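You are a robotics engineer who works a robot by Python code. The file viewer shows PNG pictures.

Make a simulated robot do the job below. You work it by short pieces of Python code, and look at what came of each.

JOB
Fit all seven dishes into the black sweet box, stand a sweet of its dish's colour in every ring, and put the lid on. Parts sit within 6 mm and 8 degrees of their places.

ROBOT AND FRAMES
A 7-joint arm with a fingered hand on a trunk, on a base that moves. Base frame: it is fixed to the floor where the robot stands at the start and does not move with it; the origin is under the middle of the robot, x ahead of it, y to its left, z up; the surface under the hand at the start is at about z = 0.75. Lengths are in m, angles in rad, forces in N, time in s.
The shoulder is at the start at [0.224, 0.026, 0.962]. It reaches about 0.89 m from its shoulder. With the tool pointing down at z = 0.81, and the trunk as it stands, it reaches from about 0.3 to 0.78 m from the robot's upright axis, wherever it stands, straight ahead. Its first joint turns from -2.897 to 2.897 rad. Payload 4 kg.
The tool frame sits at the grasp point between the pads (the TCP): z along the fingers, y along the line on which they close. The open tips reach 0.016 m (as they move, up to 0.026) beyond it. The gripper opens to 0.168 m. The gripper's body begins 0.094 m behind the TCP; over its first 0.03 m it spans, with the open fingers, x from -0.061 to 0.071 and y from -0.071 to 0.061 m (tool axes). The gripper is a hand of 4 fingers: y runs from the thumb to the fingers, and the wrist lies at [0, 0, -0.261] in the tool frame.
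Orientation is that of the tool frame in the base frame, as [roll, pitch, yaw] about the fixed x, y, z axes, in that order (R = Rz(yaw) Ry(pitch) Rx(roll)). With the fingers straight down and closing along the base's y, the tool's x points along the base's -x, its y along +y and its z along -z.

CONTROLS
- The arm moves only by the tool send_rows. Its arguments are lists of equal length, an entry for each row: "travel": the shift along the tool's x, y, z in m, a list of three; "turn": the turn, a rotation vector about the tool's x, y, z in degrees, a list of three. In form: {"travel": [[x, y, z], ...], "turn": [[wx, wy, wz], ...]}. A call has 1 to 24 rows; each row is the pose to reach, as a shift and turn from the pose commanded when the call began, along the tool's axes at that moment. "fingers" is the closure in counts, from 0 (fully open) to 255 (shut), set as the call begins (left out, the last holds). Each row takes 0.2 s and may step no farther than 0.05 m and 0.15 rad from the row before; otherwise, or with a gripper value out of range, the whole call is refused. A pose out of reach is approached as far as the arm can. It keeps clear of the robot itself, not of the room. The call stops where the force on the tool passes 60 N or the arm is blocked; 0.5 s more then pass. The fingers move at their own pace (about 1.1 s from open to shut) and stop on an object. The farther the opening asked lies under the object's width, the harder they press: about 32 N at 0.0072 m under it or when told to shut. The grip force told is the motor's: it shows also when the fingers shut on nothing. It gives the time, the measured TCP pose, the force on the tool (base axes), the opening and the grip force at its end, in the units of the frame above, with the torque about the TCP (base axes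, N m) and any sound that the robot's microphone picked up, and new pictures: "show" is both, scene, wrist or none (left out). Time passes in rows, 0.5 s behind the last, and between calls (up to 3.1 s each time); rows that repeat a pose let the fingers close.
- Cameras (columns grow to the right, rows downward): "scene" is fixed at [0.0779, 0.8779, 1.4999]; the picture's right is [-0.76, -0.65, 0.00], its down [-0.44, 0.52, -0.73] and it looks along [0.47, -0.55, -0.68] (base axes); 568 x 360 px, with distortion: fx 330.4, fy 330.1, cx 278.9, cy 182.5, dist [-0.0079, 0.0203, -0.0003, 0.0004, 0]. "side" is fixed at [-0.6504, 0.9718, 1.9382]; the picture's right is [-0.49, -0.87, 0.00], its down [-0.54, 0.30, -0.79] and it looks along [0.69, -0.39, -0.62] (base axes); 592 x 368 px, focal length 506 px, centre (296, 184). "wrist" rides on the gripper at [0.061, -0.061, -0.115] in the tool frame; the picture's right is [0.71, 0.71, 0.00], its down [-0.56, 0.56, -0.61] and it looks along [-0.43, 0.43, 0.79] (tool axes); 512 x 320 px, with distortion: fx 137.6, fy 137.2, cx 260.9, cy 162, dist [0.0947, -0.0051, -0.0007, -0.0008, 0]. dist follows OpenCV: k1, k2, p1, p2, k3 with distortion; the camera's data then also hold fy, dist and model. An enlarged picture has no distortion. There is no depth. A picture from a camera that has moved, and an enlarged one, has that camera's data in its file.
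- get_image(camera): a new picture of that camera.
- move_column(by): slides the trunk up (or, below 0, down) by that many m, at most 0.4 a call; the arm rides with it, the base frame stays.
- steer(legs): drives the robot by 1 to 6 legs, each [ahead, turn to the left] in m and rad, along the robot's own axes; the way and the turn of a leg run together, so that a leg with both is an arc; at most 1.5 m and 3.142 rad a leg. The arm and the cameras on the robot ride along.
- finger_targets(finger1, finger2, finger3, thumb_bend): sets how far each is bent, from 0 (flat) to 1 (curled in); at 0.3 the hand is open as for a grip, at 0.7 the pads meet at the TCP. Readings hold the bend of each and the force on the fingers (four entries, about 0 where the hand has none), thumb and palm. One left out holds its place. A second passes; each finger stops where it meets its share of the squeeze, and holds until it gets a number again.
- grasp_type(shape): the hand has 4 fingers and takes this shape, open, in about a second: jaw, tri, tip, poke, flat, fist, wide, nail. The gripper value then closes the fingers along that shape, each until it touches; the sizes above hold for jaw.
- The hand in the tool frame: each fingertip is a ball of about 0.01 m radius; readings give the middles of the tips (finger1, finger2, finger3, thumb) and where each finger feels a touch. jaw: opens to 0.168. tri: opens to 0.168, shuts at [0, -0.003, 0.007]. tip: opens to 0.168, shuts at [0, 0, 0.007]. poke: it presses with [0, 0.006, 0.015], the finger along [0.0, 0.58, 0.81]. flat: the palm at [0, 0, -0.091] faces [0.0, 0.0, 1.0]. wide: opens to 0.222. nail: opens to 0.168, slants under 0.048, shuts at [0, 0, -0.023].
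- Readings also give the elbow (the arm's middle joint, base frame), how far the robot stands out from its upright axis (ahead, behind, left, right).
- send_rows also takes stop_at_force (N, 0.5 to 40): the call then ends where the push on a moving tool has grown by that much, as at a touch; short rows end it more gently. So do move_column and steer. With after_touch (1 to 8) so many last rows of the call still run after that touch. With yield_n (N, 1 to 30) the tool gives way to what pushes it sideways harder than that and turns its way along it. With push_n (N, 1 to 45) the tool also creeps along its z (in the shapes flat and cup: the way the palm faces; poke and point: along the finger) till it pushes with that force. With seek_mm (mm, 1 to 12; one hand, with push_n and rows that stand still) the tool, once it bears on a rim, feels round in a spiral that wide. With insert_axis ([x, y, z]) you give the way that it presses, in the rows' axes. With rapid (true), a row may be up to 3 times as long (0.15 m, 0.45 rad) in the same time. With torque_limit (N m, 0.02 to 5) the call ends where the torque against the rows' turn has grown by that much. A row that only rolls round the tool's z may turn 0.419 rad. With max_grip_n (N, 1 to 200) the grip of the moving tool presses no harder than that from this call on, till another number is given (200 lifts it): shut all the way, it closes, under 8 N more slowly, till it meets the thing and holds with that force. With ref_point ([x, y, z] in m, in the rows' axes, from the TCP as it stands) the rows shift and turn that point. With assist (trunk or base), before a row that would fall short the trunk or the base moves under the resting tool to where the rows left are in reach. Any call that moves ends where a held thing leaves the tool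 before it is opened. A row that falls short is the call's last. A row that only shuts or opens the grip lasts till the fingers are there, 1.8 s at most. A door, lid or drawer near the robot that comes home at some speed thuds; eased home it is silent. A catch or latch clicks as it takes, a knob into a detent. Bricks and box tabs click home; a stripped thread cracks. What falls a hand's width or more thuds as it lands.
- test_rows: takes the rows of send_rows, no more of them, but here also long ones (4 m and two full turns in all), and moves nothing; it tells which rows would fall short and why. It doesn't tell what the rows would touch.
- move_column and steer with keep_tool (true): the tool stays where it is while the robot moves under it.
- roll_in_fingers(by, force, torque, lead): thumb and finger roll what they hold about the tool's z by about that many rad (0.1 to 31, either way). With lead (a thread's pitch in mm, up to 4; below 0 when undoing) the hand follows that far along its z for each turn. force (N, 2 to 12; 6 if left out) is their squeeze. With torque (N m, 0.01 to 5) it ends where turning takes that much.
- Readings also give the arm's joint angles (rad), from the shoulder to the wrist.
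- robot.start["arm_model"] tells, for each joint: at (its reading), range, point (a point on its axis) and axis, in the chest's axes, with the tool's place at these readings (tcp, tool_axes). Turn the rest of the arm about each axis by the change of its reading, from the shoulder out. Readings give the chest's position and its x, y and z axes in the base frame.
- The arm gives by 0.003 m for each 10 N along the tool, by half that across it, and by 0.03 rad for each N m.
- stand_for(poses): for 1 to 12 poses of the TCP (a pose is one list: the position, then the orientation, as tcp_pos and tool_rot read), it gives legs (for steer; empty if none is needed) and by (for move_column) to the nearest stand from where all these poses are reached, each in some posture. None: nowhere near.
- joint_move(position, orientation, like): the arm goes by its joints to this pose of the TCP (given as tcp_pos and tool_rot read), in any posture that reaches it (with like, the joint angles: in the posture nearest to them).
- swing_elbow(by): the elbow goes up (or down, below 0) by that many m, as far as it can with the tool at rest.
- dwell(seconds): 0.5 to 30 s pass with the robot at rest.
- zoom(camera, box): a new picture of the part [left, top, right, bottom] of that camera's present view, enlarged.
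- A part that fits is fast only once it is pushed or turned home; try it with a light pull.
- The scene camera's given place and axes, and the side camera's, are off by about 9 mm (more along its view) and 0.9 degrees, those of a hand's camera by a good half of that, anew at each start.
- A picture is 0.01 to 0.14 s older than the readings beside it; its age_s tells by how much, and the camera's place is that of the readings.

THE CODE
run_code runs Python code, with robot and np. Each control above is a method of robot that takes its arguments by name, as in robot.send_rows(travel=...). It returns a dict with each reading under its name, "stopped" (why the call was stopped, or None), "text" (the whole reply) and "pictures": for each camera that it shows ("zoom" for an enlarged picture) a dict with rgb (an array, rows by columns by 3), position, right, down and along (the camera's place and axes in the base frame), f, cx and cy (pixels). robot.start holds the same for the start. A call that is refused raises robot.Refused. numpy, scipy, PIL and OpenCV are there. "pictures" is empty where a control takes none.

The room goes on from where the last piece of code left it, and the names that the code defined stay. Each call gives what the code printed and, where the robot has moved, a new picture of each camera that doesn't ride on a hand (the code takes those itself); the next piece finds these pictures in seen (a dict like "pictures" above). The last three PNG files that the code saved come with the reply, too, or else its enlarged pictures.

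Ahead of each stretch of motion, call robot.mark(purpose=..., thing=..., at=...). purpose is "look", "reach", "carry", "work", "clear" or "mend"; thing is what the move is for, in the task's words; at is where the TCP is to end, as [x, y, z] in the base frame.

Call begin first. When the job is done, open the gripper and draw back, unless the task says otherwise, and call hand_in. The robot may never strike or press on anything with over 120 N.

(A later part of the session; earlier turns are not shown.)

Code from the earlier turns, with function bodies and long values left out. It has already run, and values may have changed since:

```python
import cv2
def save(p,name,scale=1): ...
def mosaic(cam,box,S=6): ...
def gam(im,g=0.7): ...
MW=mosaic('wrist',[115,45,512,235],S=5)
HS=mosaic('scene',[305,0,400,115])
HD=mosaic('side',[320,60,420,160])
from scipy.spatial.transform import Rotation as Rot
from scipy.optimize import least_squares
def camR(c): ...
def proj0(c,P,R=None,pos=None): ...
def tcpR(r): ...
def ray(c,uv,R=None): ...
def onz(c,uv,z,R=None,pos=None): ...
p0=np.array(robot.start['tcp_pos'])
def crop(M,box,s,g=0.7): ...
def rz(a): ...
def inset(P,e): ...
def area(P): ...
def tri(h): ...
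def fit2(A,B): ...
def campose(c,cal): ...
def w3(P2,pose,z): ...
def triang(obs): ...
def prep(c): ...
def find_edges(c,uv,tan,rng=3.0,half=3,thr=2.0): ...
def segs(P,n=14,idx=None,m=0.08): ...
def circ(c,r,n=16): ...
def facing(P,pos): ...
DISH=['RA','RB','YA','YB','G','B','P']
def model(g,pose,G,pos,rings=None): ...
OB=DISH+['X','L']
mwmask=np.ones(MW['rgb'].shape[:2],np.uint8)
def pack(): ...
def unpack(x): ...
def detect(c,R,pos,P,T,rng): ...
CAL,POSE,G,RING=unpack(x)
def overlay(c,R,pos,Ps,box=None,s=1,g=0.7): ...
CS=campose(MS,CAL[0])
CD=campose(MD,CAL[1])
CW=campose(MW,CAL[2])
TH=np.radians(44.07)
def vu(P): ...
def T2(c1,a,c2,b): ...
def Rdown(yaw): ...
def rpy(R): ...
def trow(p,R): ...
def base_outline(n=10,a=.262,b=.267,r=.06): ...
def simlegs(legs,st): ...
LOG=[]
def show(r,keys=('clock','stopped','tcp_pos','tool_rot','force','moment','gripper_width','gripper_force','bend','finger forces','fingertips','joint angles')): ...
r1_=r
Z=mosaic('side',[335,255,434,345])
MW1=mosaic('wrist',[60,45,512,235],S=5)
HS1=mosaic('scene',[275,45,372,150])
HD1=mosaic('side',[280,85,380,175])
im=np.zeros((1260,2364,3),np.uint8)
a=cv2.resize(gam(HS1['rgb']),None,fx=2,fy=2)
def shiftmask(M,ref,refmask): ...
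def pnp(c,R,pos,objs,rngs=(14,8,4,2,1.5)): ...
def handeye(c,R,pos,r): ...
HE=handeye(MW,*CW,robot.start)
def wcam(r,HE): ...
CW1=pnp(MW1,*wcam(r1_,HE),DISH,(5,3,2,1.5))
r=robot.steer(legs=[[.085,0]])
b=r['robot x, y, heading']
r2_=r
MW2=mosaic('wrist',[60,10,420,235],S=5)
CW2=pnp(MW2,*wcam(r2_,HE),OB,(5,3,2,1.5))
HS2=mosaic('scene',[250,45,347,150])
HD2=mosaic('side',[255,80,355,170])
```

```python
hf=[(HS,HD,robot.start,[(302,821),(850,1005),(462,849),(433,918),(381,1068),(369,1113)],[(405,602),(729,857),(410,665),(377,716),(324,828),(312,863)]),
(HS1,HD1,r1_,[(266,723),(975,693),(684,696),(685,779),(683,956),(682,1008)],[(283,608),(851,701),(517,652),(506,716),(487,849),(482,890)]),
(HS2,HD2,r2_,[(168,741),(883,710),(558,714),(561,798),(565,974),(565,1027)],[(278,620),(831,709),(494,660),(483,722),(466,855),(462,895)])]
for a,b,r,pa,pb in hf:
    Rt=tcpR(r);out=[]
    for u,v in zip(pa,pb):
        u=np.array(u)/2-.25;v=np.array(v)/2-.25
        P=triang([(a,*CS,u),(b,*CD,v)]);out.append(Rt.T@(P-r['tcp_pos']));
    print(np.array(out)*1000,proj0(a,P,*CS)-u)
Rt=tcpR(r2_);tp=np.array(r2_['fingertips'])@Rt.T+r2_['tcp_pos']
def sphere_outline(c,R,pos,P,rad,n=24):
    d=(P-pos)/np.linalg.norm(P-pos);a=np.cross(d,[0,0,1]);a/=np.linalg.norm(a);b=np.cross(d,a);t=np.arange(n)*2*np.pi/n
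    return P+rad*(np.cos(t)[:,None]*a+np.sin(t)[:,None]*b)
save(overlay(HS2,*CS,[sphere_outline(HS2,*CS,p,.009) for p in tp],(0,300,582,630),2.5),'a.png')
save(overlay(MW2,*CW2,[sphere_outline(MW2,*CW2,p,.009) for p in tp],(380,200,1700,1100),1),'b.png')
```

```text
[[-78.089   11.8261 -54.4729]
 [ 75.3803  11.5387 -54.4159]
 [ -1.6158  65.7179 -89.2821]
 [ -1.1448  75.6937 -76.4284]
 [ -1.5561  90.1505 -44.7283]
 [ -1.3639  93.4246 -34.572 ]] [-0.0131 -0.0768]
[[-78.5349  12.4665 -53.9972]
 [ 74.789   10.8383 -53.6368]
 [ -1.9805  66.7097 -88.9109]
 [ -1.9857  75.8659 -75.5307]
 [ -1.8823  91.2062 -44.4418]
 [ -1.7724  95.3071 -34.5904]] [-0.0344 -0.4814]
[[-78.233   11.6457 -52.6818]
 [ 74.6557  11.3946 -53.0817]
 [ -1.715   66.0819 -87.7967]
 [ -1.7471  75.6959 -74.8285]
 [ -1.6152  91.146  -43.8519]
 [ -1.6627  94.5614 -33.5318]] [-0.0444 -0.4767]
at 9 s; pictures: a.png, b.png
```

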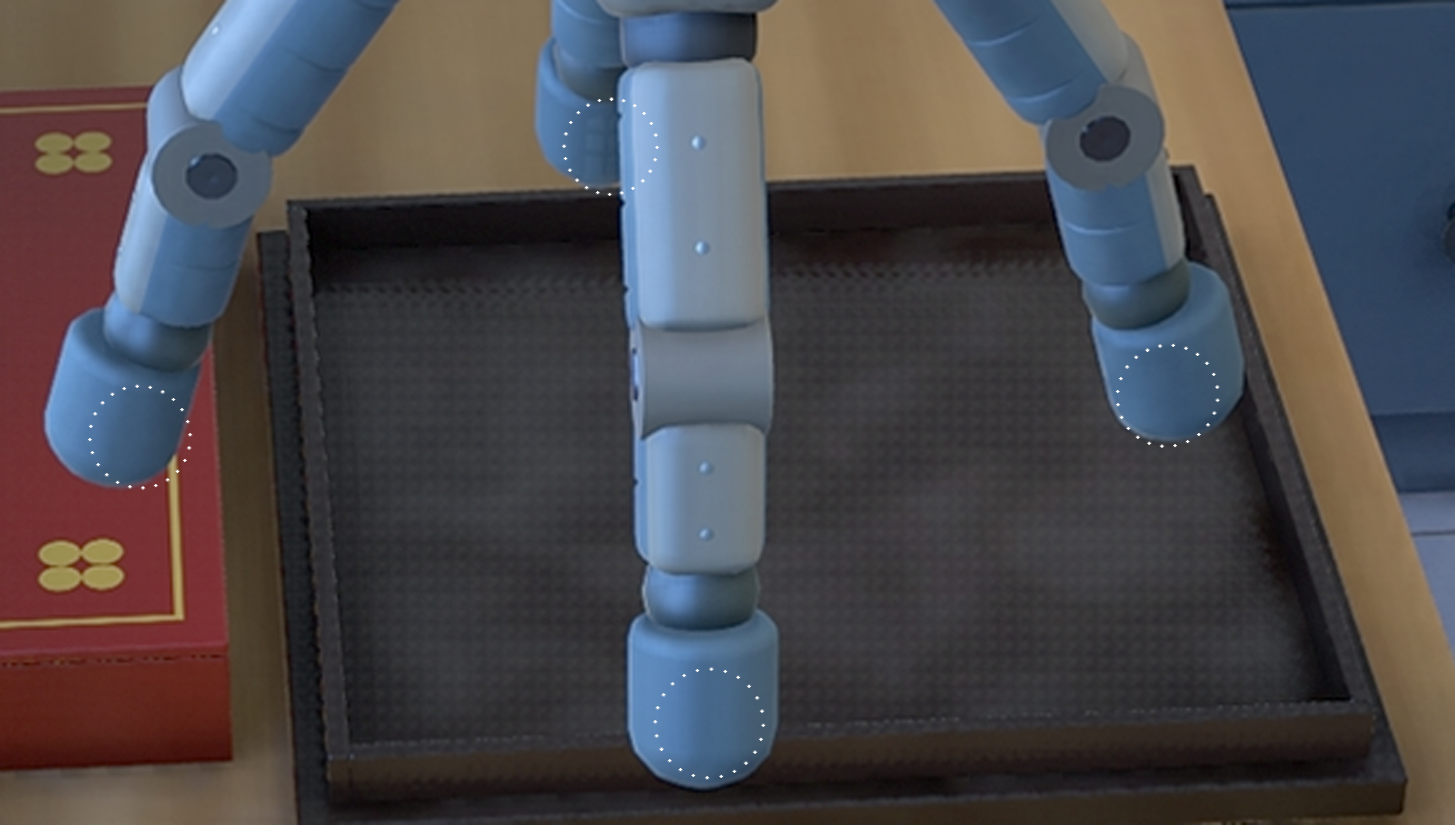

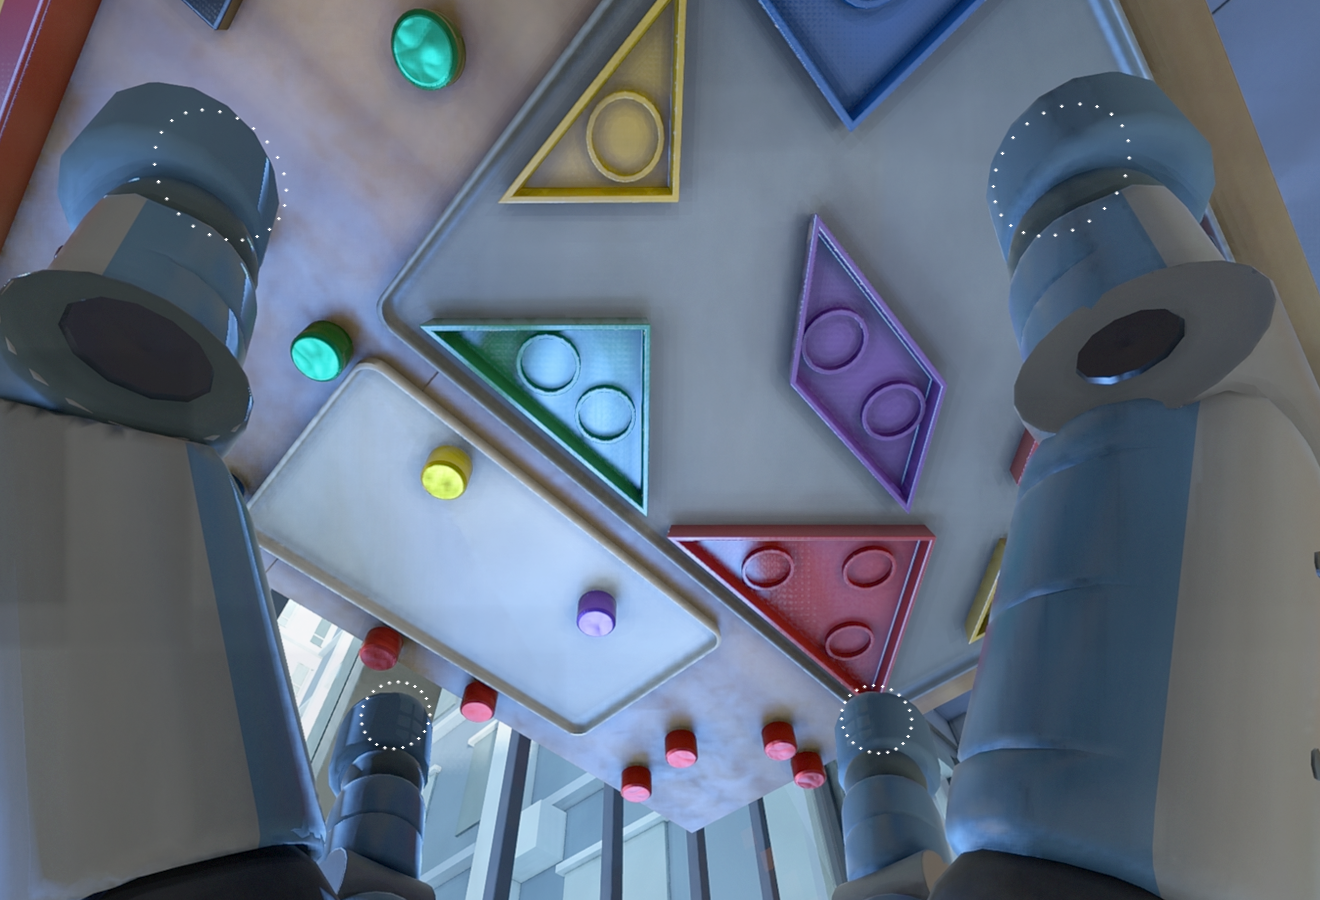

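```python
d=HE[0]@np.array([(1235.3-MW['cx'])/MW['f'],(371-MW['cy'])/MW['f'],1]);P=HE[1]+d*(-.0544-HE[1][2])/d[2];print('f1 cap (-y side)',P*1000)
d=HE[0]@np.array([(241-MW['cx'])/MW['f'],(373-MW['cy'])/MW['f'],1])
Rt=tcpR(robot.start)
Pt=triang([(MW,*CW,(241,373)),(HD,*CD,(838/2-.25,661/2-.25))]);print('thumb cap',Rt.T@(Pt-p0)*1000)
# joint width of finger2 in scene picture, pose 2
Rt=tcpR(r2_)
for u in [(507,905),(618,905),(502,1150),(622,1150)]:
    dd=ray(HS2,np.array(u)/2-.25,CS[0]);o=Rt.T@(CS[1]-r2_['tcp_pos']);dd=Rt.T@dd;yy=.0765 if u[1]<1000 else .096
    print((o+dd*(yy-o[1])/dd[1])*1000)
for nm,M,C,r in (('0',MW,CW,robot.start),('1',MW1,CW1,r1_),('2',MW2,CW2,r2_)): print(nm,C[1],handeye(M,*C,r)[1]*1000)
```

```text
f1 cap (-y side) [ 75.0656 -10.0601 -54.4   ]
thumb cap [ 10.1019 -75.4723 -55.7796]
[-12.0284  76.5    -50.883 ]
[ 10.4839  76.5    -49.7645]
[-13.9529  96.      -4.4318]
[10.942  96.     -3.0529]
0 [ 0.4389 -0.0226  1.1194] [  59.1312  -59.8658 -117.3889]
1 [0.4722 0.1331 1.1199] [  58.4768  -59.5354 -117.3612]
2 [0.5324 0.1927 1.12  ] [  59.2981  -59.9751 -116.1447]
at 9 s; pictures: none, as the robot has not moved
```

```python
robot.mark(purpose='reach',thing='red dish',at=[0.424,0.522,0.78])
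r=robot.finger_targets(finger1=1.0,finger3=1.0,finger2=0.39,thumb_bend=0.39)
show(r);r3_=r
Hs=mosaic('scene',[250,55,345,155]);save(gam(Hs['rgb']),'a.png',2)
save(gam(robot.get_image(camera='wrist')['pictures']['wrist']['rgb']),'b.png',2)
```

```text
clock=10.7; stopped=None; tcp_pos=[0.5347, 0.2764, 1.0019]; tool_rot=[3.141, 0.001, -2.374]; force=[-0.2, -0.3, 0.0]; moment=[0.03, -0.02, 0.02]; gripper_width=0.0716; gripper_force=0.2; bend=[0.53, 0.36, 0.53, 0.39]; finger forces=[0.0, 0.0, 0.1, 0.0, 0.0, 0.0]; fingertips=[[0.0427, 0.0001, 0.0133], [-0.0003, 0.0817, 0.0071], [-0.0424, -0.0001, 0.0125], [-0.0004, -0.0751, 0.0067]]; joint angles=[-0.154, 0.113, -0.175, 2.019, 0.0, 1.295, -1.529]
   >> mean force: [0.09, 0.1, -0.03]
at 11 s; pictures: scene, side, a.png, b.png
```

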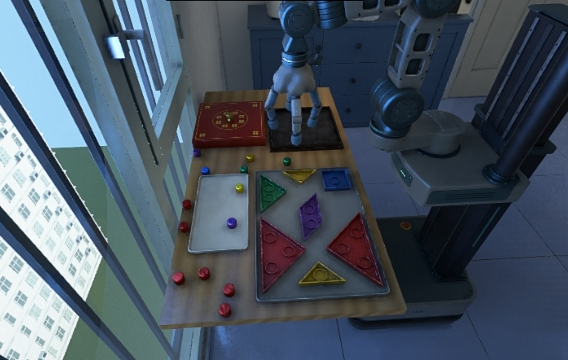

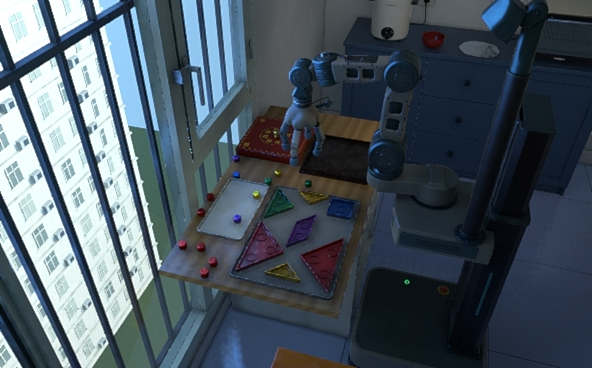

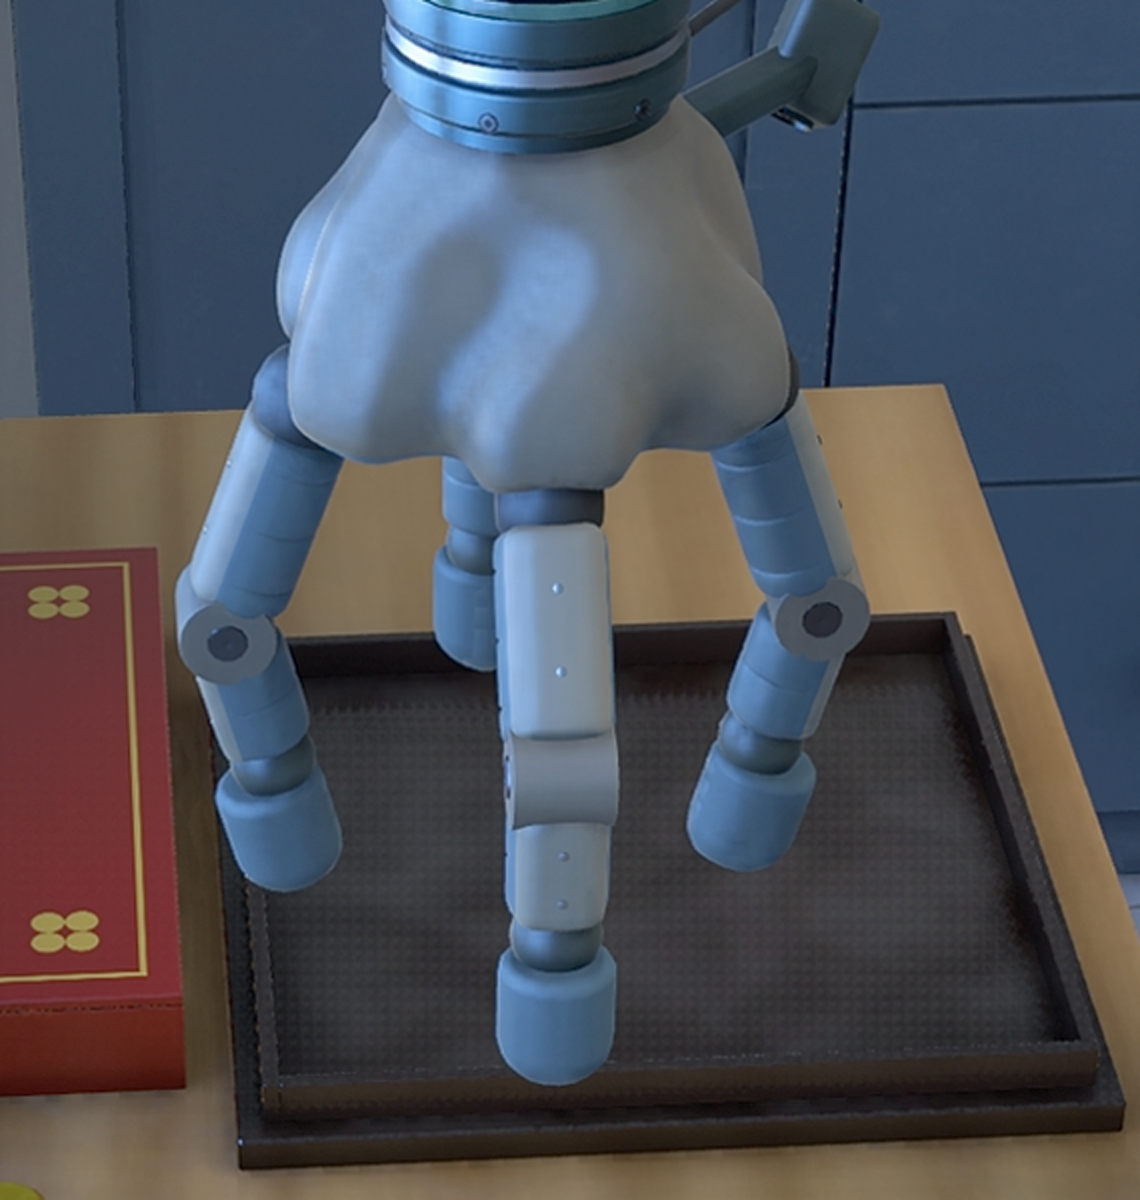

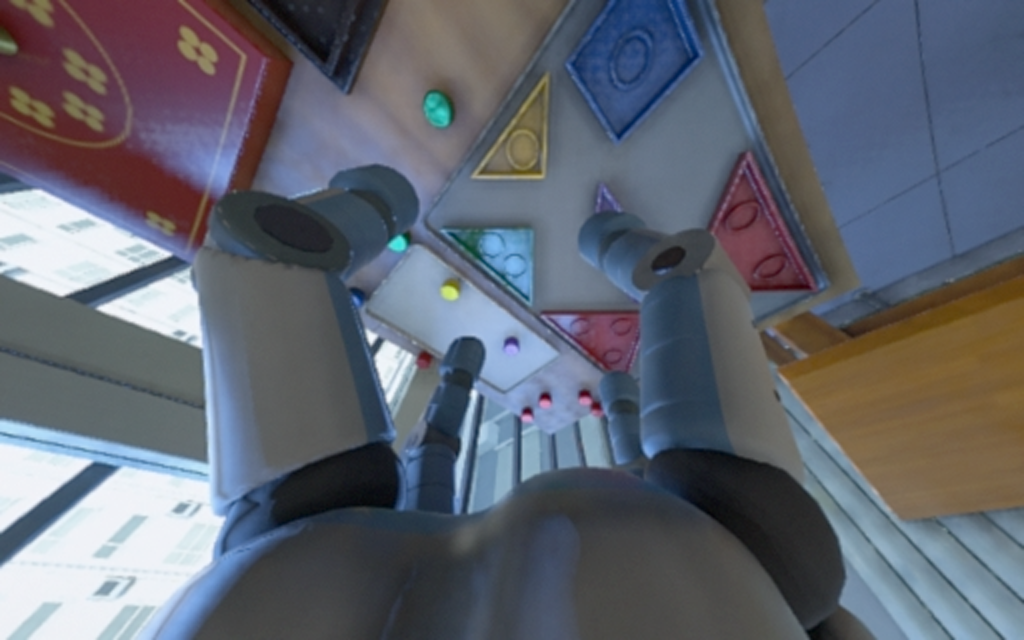

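```python
g=robot.get_image(camera='wrist');print(g.keys(),g['text'])
r=robot.dwell(seconds=0.5);show(r)
save(gam(robot.get_image(camera='wrist')['pictures']['wrist']['rgb']),'b.png',2)
z=robot.zoom(camera='scene',box=[240,80,350,150])['pictures']['zoom'];save(gam(z['rgb']),'a.png',2)
```

```text
dict_keys(['stopped', 'text', 'taken', 'pictures']) taken
clock=11.2; stopped=None; tcp_pos=[0.5349, 0.2775, 1.0019]; tool_rot=[-3.141, 0.0, -2.372]; force=[-0.7, -0.3, -0.4]; moment=[-0.01, -0.03, -0.02]; gripper_width=0.0617; gripper_force=0.1; bend=[0.67, 0.39, 0.67, 0.39]; finger forces=[0.0, 0.1, 0.0, 0.1, 0.0, 0.0]; fingertips=[[0.0158, 0.0004, 0.0071], [0.0003, 0.0746, 0.0068], [-0.0163, -0.0003, 0.0074], [-0.0004, -0.0751, 0.0067]]; joint angles=[-0.157, 0.112, -0.173, 2.019, 0.0, 1.295, -1.527]
   >> mean force: [-0.14, -0.01, 0.1]
at 11 s; pictures: scene, side, b.png, a.png
```

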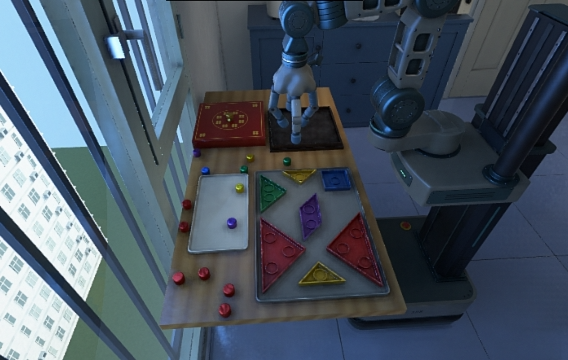

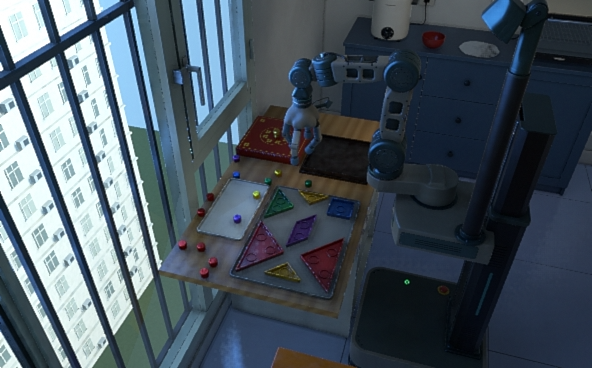

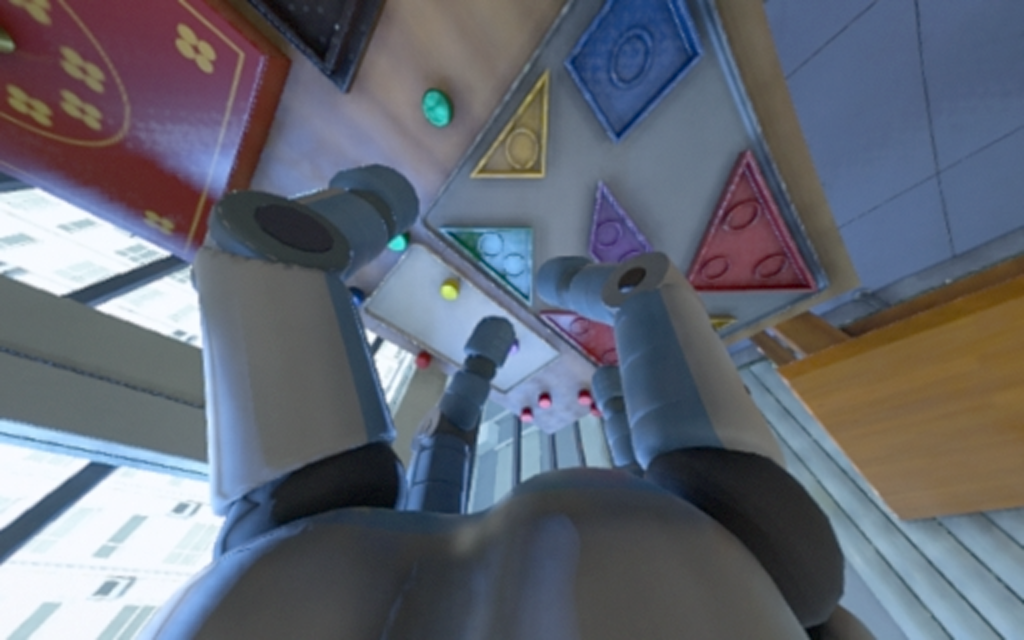

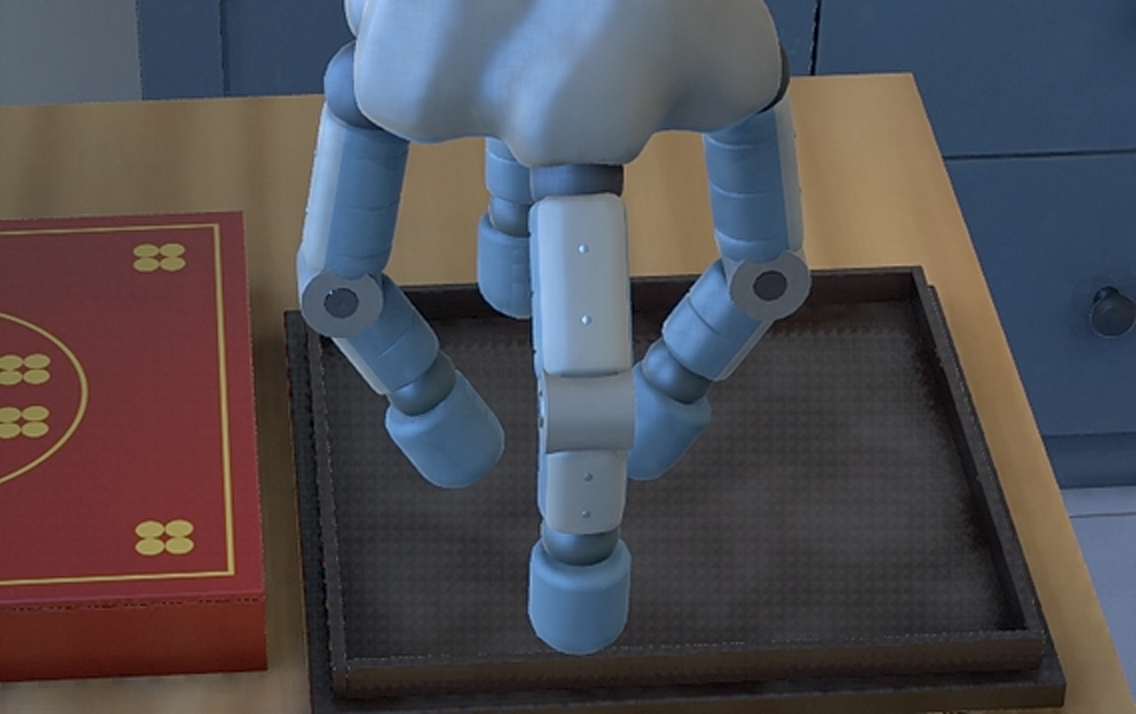

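```python
from scipy.interpolate import PchipInterpolator
class St: pass
S=St();S.p=np.array([0.5338,0.2784,1.003]);S.R=Rdown(TH+0.0004);S.r=r
def Rt_(yaw,tilt=0):
    # yaw in degrees from the table's v axis; tilt leans the fingers forward (about the pinch axis)
    return rz(TH+np.radians(yaw))@Rot.from_euler('y',-np.radians(tilt)).as_matrix()@np.diag([-1.,1,-1])
def send(poses,**kw):
    tr=[(S.R.T@(p-S.p)).tolist() for p,R in poses]
    tu=[np.degrees(Rot.from_matrix(S.R.T@R).as_rotvec()).tolist() for p,R in poses]
    r=robot.send_rows(travel=tr,turn=tu,**kw)
    S.p=np.array(poses[-1][0],float);S.R=poses[-1][1];S.r=r
    LOG.append((S.p.copy(),S.R.copy(),r));return r
def path(pts,R1=None,step=0.04,astep=0.13,rwin=(0,1),smooth=0.03,nmin=2):
    # rounded polyline through pts, eased at both ends
    pts=np.array([S.p]+[np.array(p,float) for p in pts]);R1=S.R if R1 is None else R1
    d=np.r_[0,np.cumsum(np.linalg.norm(np.diff(pts,axis=0),axis=1)+1e-9)];L=d[-1]
    s=np.linspace(0,L,801);P=np.stack([np.interp(s,d,pts[:,k]) for k in range(3)],1)
    if len(pts)>2 and smooth>0:
        w=int(min(smooth/L*800,390));Pe=np.vstack([2*P[0]-P[w:0:-1],P,2*P[-1]-P[-2:-w-2:-1]]);k=np.hanning(2*w+1);k/=k.sum()
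        P=np.stack([np.convolve(Pe[:,j],k,'valid') for j in range(3)],1)
    rv=Rot.from_matrix(R1@S.R.T).as_rotvec();ang=np.linalg.norm(rv)
    u=np.clip((s/L-rwin[0])/(rwin[1]-rwin[0]),0,1);u=0.5*u+0.5*(3*u**2-2*u**3)
    ds=np.linalg.norm(np.diff(P,axis=0),axis=1);sl=np.r_[0,np.cumsum(ds)];dist=np.minimum(sl+.004,sl[-1]-sl+.001)[1:]
    vmax=np.minimum(step,0.2*np.sqrt(2*0.35*dist)+0.001)
    t=np.r_[0,np.cumsum(np.maximum(ds/vmax,np.diff(u)*ang/astep))];n=max(nmin,int(np.ceil(t[-1])))
    out=[]
    for tt in np.linspace(0,t[-1],n+1)[1:]:
        out.append((np.array([np.interp(tt,t,P[:,k]) for k in range(3)]),Rot.from_rotvec(rv*np.interp(tt,t,u)).as_matrix()@S.R))
    return out
def go(pts,R1=None,kw={},**k):
    ps=path(pts,R1,**k)
    if len(ps)>24:
        k=dict(k,step=0.048,astep=0.145);ps=path(pts,R1,**k)
    first=True
    while ps:
        r=send(ps[:24],**(kw if first or 'fingers' not in kw else {a:b for a,b in kw.items() if a!='fingers'}));ps=ps[24:];first=False
        if r['stopped']: print('STOPPED',r['stopped']);break
    return r
def test(p,R):
    return robot.test_rows(travel=[(S.R.T@(np.array(p)-S.p)).tolist()],turn=[np.degrees(Rot.from_matrix(S.R.T@R).as_rotvec()).tolist()])['text'].split('\n')[0]
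def rep(r):
    show(r);print('  reading-tracked mm',(np.array(r['tcp_pos'])-S.p)*1000,'deg',np.degrees(Rot.from_matrix(tcpR(r)@S.R.T).as_rotvec()),'trunk',r.get('trunk travel left (down, up)'))
HEp=np.array([0.0606,-0.0606,-0.117]);HER=Rot.from_matrix([handeye(M,*C,q)[0] for M,C,q in ((MW,CW,robot.start),(MW1,CW1,r1_),(MW2,CW2,r2_))]).mean().as_matrix()
gp=w3([[0,-.024]],POSE['RA'],0.775)[0];print(gp,test(gp,Rt_(0)))
robot.mark(purpose='reach',thing='red dish',at=gp.tolist())
r=go([gp+[0,0,.12],gp+[0,0,.05]],Rt_(0),smooth=.08);rep(r)
save(gam(robot.get_image(camera='wrist')['pictures']['wrist']['rgb']),'b.png',2)
```

```text
[0.4216 0.5194 0.775 ] every row is in reach
clock=13.8; stopped=None; tcp_pos=[0.4208, 0.5184, 0.8254]; tool_rot=[-3.141, -0.002, -2.372]; force=[0.3, 0.5, 1.3]; moment=[0.01, -0.02, -0.01]; gripper_width=0.0602; gripper_force=0.1; bend=[0.72, 0.39, 0.72, 0.39]; finger forces=[0.1, 0.0, 0.0, 0.0, 0.0, 0.0]; fingertips=[[0.0068, -0.0004, 0.0027], [0.0003, 0.0746, 0.0068], [-0.0069, 0.0007, 0.0014], [-0.0004, -0.0751, 0.0067]]; joint angles=[-0.482, -0.026, 0.637, 1.588, 0.0, 0.918, -1.063]
   >> joints allow a turn about the tool's z of: [4.189, -2.094]
  reading-tracked mm [-0.7914 -0.9592  0.4   ] deg [-0.1041  0.0587  0.0244] trunk [-0.526, 0.064]
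at 14 s; pictures: scene, side, b.png
```

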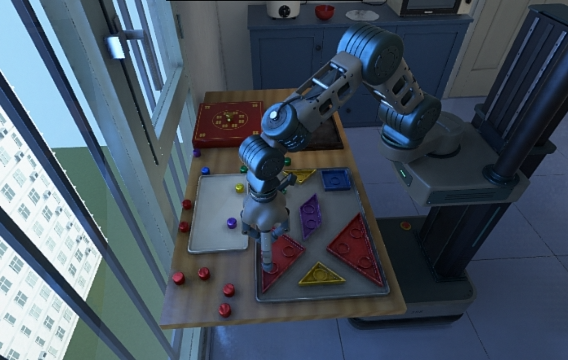

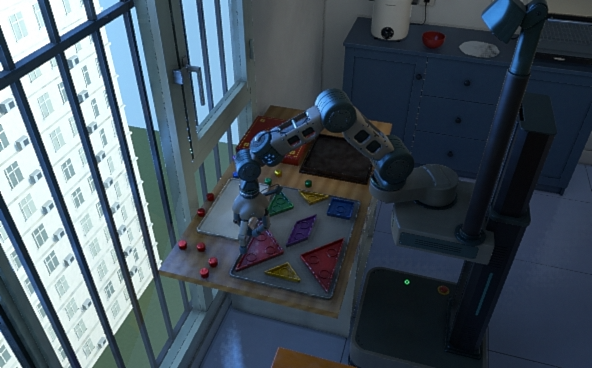

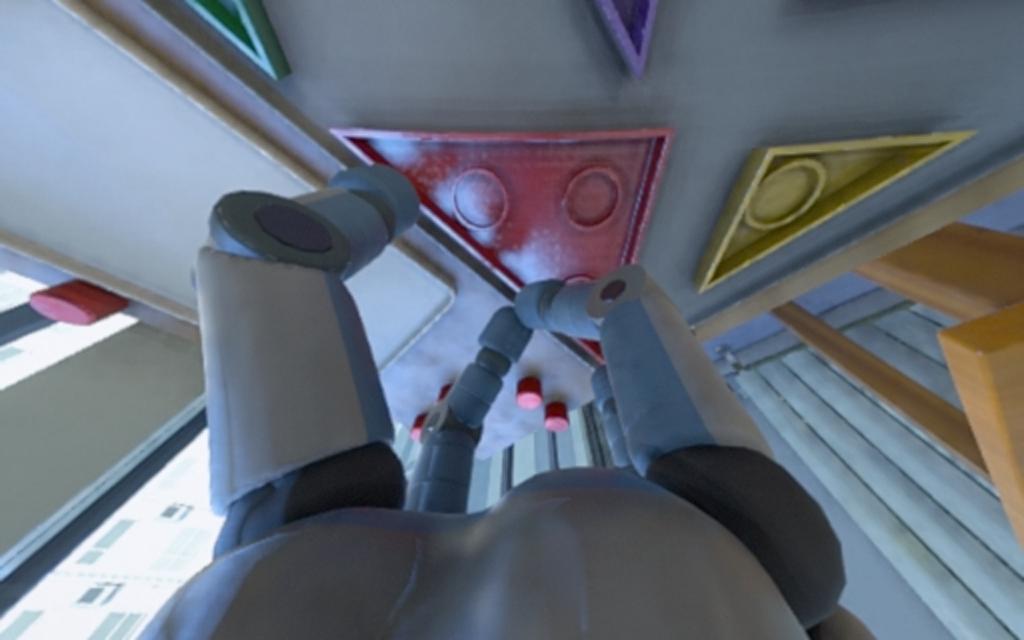

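```python
robot.mark(purpose='mend',thing='red dish (spare fingers out of the way)',at=S.p.tolist())
r=robot.finger_targets(finger1=0.0,finger3=1.0);rep(r)
r=robot.dwell(seconds=1.5);rep(r);S.r=r
save(gam(robot.get_image(camera='wrist')['pictures']['wrist']['rgb']),'b.png',2)
z=robot.zoom(camera='scene',box=[205,200,335,290])['pictures']['zoom'];z2=robot.zoom(camera='side',box=[195,190,315,275])['pictures']['zoom'];save(gam(z['rgb']),'a.png',2);save(gam(z2['rgb']),'c.png',2)
```

```text
clock=15.1; stopped=None; tcp_pos=[0.4207, 0.5184, 0.8254]; tool_rot=[-3.141, 0.0, -2.372]; force=[0.2, -0.4, -0.8]; moment=[0.0, 0.02, 0.0]; gripper_width=0.0812; gripper_force=0.1; bend=[0.46, 0.39, 0.9, 0.39]; finger forces=[0.1, 0.1, 0.0, 0.1, 0.0, 0.1]; fingertips=[[0.0604, -0.0002, 0.0115], [0.0003, 0.0746, 0.0068], [0.0233, 0.0003, -0.028], [-0.0004, -0.0751, 0.0067]]; joint angles=[-0.482, -0.026, 0.635, 1.59, 0.0, 0.916, -1.063]
   >> mean force: [0.11, 0.07, -0.09]
  reading-tracked mm [-0.8914 -0.9592  0.4   ] deg [-0.0244 -0.0236  0.0244] trunk [-0.526, 0.064]
clock=16.6; stopped=None; tcp_pos=[0.4207, 0.5184, 0.8254]; tool_rot=[-3.141, 0.0, -2.372]; force=[-0.5, 0.8, -0.3]; moment=[0.0, 0.0, -0.02]; gripper_width=0.1323; gripper_force=0.1; bend=[0.04, 0.39, 1.0, 0.39]; finger forces=[0.1, 0.1, 0.1, 0.0, 0.0, 0.1]; fingertips=[[0.1252, -0.0006, -0.0141], [0.0003, 0.0746, 0.0068], [0.0234, 0.0, -0.0522], [-0.0004, -0.0751, 0.0067]]; joint angles=[-0.482, -0.026, 0.635, 1.59, 0.0, 0.916, -1.061]
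   >> mean force: [-0.05, -0.08, 0.22]
  reading-tracked mm [-0.8914 -0.9592  0.4   ] deg [-0.0244 -0.0236  0.0244] trunk [-0.526, 0.064]
at 17 s; pictures: scene, side, b.png, a.png, c.png
```

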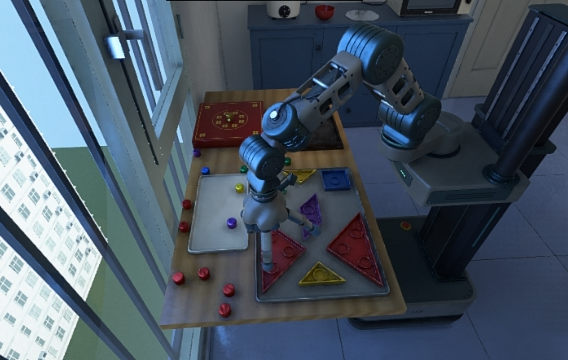

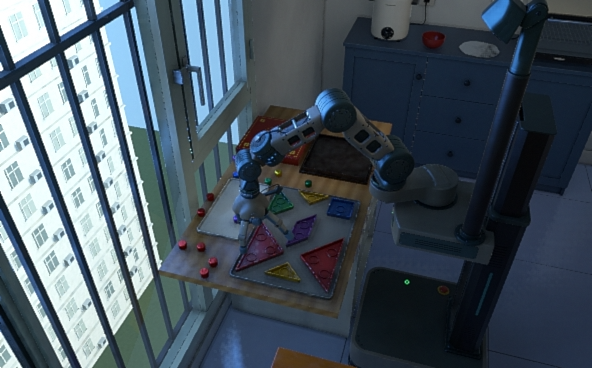

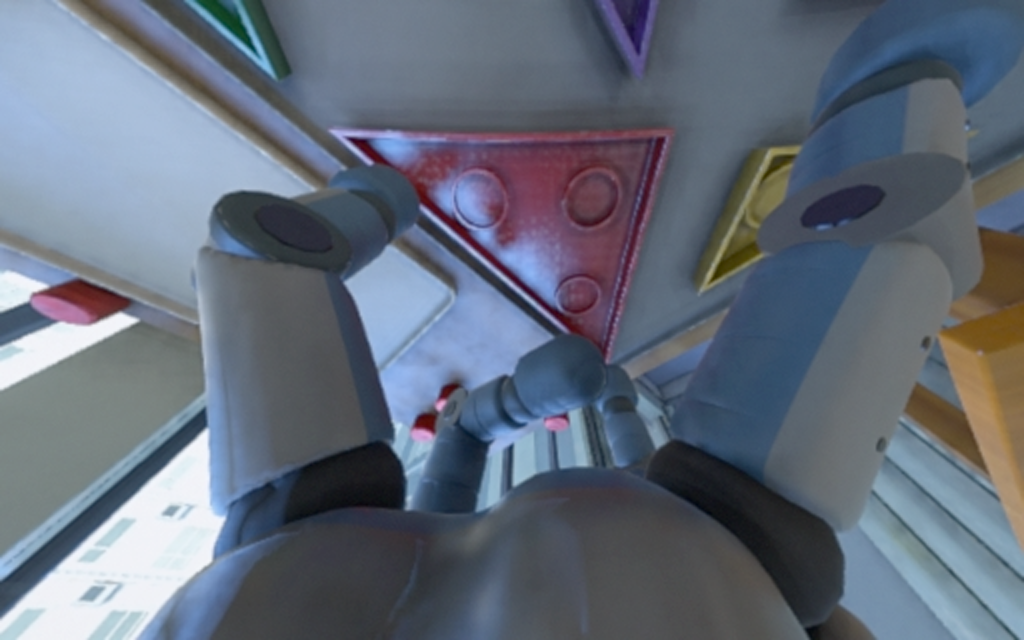

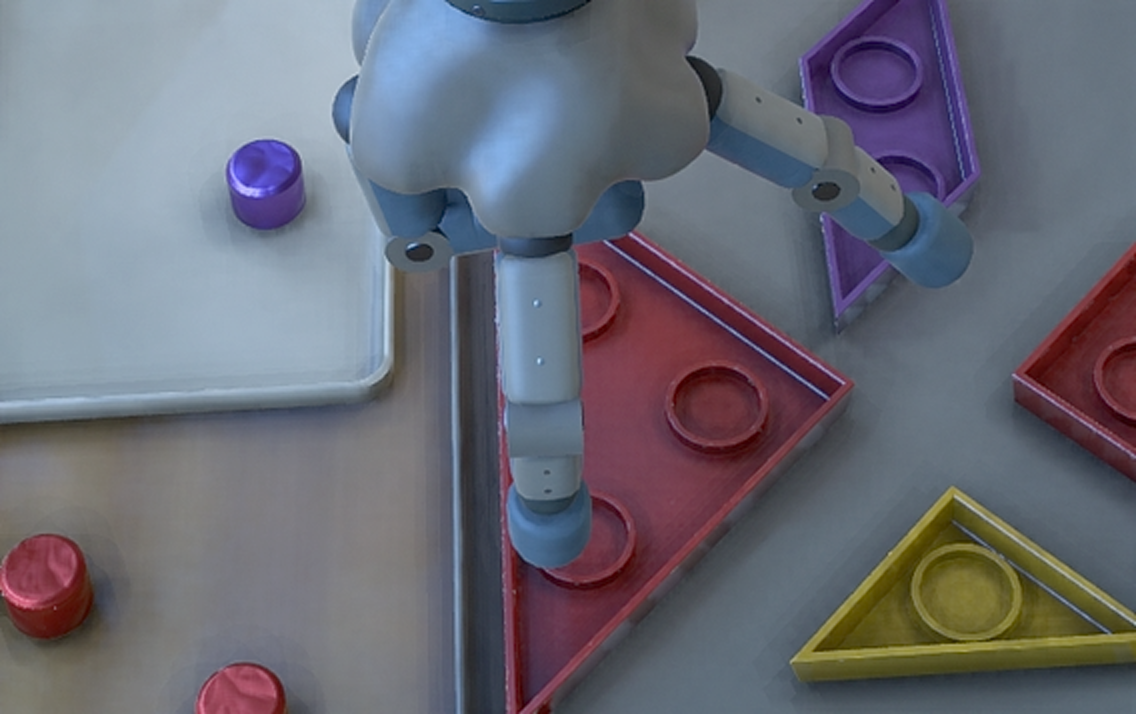

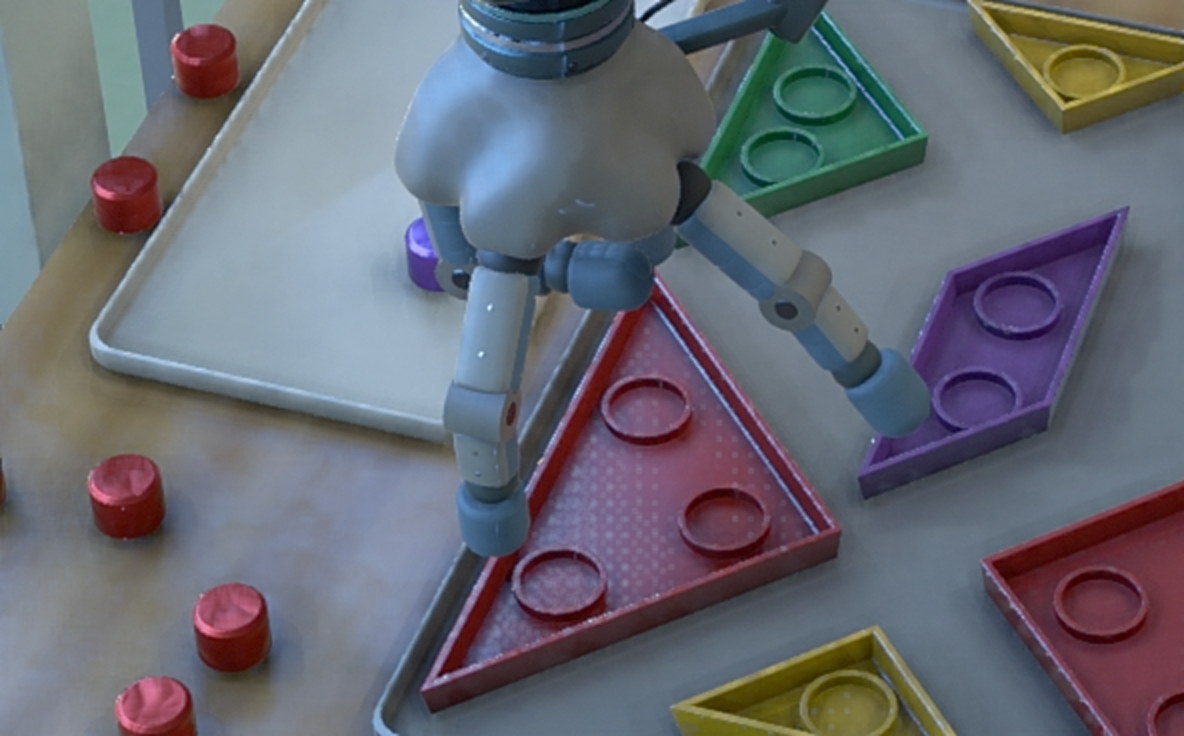

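```python
FD=[np.array(d,float) for d in ([1,0,0],[0,1,0],[-1,0,0],[0,-1,0])]
def finger_pts(r):
    out=[]
    for d,t in zip(FD,np.array(r['fingertips'])):
        b=np.array([.043,-.096]);q=np.array([t@d,t[2]]);l1,l2=.0535,.0635;D=min(np.linalg.norm(q-b),l1+l2-1e-5)
        a0=np.arctan2(q[0]-b[0],q[1]-b[1]);a=a0+np.arccos(np.clip((l1*l1+D*D-l2*l2)/(2*l1*D),-1,1));k=b+l1*np.array([np.sin(a),np.cos(a)])
        P=np.vstack([np.linspace(b,k,12),np.linspace(k,q,14)]);out.append(P[:,:1]*d+P[:,1:]*np.array([0,0,1]))
    return np.array(out)
def handmask(c,R,pos,p,Rt,r,rad=.0165,body=False):
    m=np.ones(c['rgb'].shape[:2],np.uint8);L=[(q,rad) for q in finger_pts(r).reshape(-1,3)]
    if body: L+=[([0,0,z],.062) for z in (-.125,-.14)]+[([0,0,z],.055) for z in np.arange(-.16,-.33,-.02)]+[([.061*k,-.061*k,-.125],.025) for k in (.6,.8,1,1.15)]
    for q,ra in L:
        Q=p+Rt@np.array(q)
        if ((Q-pos)@R)[2]>0.02:
            u=proj0(c,sphere_outline(c,R,pos,Q,ra,12),R,pos);cv2.fillConvexPoly(m,cv2.convexHull(u.clip(-9000,9000).astype(np.int32)),0)
    return m*cv2.erode((c['rgb'].sum(2)>0).astype(np.uint8),np.ones((11,11),np.uint8))
def wpose(p=None,R=None):
    p=S.p if p is None else p;R=S.R if R is None else R
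    return R@HER,p+R@HEp
def wrist(box=[130,10,400,200],Sx=3):
    M=mosaic('wrist',box,S=Sx);M['mask']=handmask(M,*wpose(),S.p,S.R,S.r);return M
def locate(M,objs,rngs=(5,3,2,1.5)):
    R,pos=pnp(M,*wpose(),objs,rngs);Rt=R@HER.T;p=pos-Rt@HEp
    print('  vision-tracked mm',(p-S.p)*1000,'deg',np.degrees(Rot.from_matrix(Rt@S.R.T).as_rotvec()));return p,Rt,R,pos
M=wrist([110,0,430,200]);p,Rt,R,pos=locate(M,['RA','P','G','YB'])
im=overlay(M,R,pos,[model(g,POSE[g],G,pos)[0] for g in ['RA','P','G','YB']],None,1.4);im[cv2.resize(M['mask'],im.shape[1::-1])==0]//=2;save(im,'a.png')
```

```text
pnp [-0.0005 -0.0002  0.0008 -0.0007  0.0005 -0.0002] 217 0.2886363224777792
  vision-tracked mm [-0.7537  0.4503 -0.2648] deg [-0.0298 -0.0096  0.0433]
at 17 s; pictures: a.png
```

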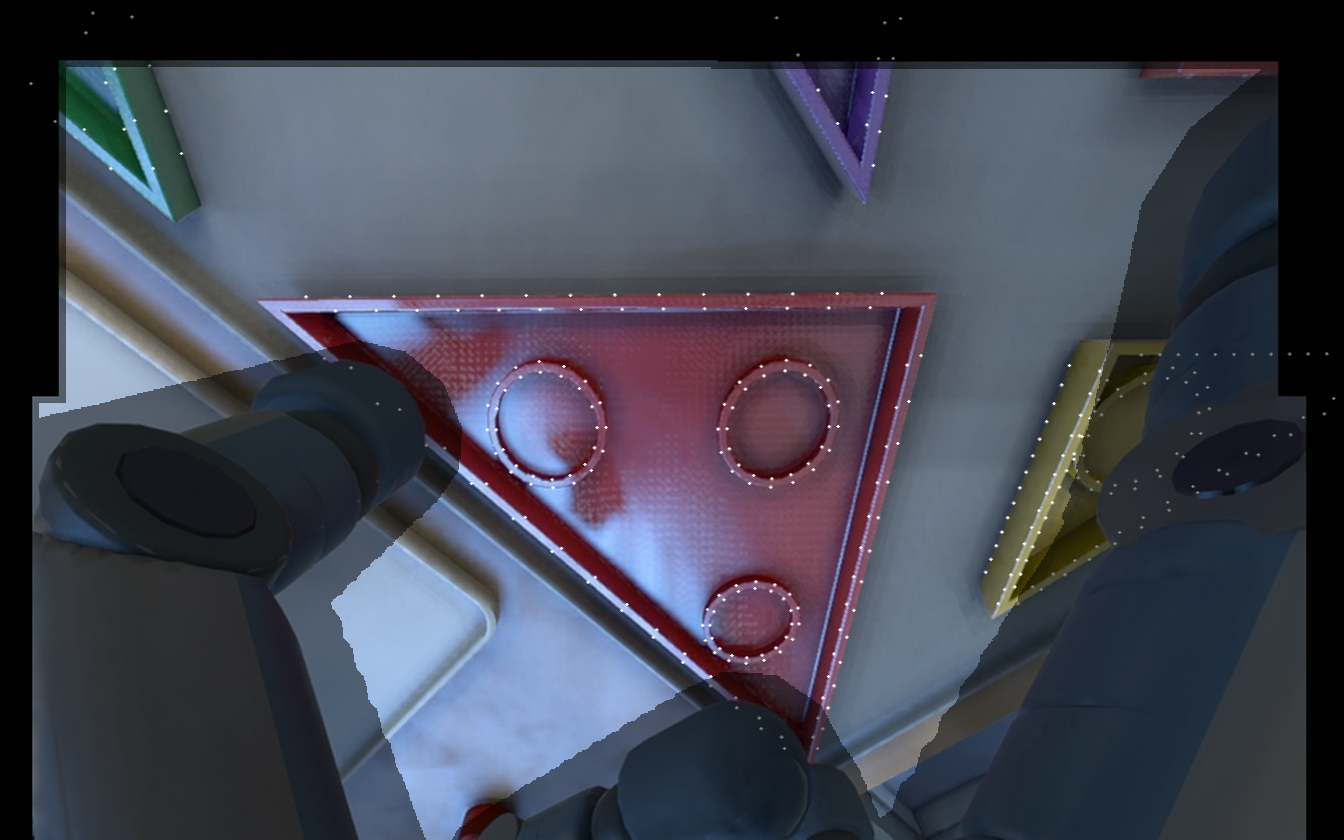

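```python
S.p=p.copy()
robot.mark(purpose='reach',thing='red dish',at=[gp[0],gp[1],0.777])
ps=path([[gp[0],gp[1],.80],[gp[0],gp[1],.783]],smooth=.01)
r=send(ps)
r=send([(np.array([gp[0],gp[1],z]),S.R) for z in np.arange(.7815,.7725,-.0015)],stop_at_force=2.5);rep(r)
S.p[2]=r['tcp_pos'][2]
M=wrist([110,0,430,200]);p,Rt,R,pos=locate(M,['RA','P','G','YB']);print(p)
im=overlay(M,R,pos,[model(g,POSE[g],G,pos)[0] for g in ['RA']],None,1.4);save(im,'a.png')
z=robot.zoom(camera='scene',box=[225,235,320,295])['pictures']['zoom'];save(gam(z['rgb']),'b.png',2)
```

```text
clock=19.7; stopped=stopped in row 7: the force on the tool changed by as much as was asked; the commanded pose now lies on the row's line, as far along as the tool got; tcp_pos=[0.4204, 0.5186, 0.7744]; tool_rot=[-3.141, 0.0, -2.372]; force=[-0.3, -0.3, 0.3]; moment=[-0.02, 0.0, 0.01]; gripper_width=0.1328; gripper_force=0.5; bend=[0.0, 0.39, 1.0, 0.4]; finger forces=[0.0, 0.2, 0.0, 0.1, 0.1, 0.0]; fingertips=[[0.1259, 0.0007, -0.0153], [0.0002, 0.0749, 0.0053], [0.0239, 0.0007, -0.0535], [-0.0007, -0.0747, 0.0053]]; joint angles=[-0.478, -0.033, 0.747, 1.6, 0.0, 0.792, -1.059]
   >> joints allow a turn about the tool's z of: [4.189, -2.094]
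   >> stopped in row 7: the force on the tool changed by as much as was asked; the commanded pose now lies on the row's line, as far along as the tool got
  reading-tracked mm [-1.1914 -0.7592  1.9   ] deg [-0.0244 -0.0236  0.0244] trunk [-0.526, 0.064]
pnp [-0.001   0.004   0.0017 -0.0002  0.0007 -0.001 ] 121 0.37386453136647324
  vision-tracked mm [-0.8628  0.5659 -1.1179] deg [-0.0571  0.2288  0.0994]
[0.4207 0.5199 0.7733]
at 20 s; pictures: scene, side, a.png, b.png
```

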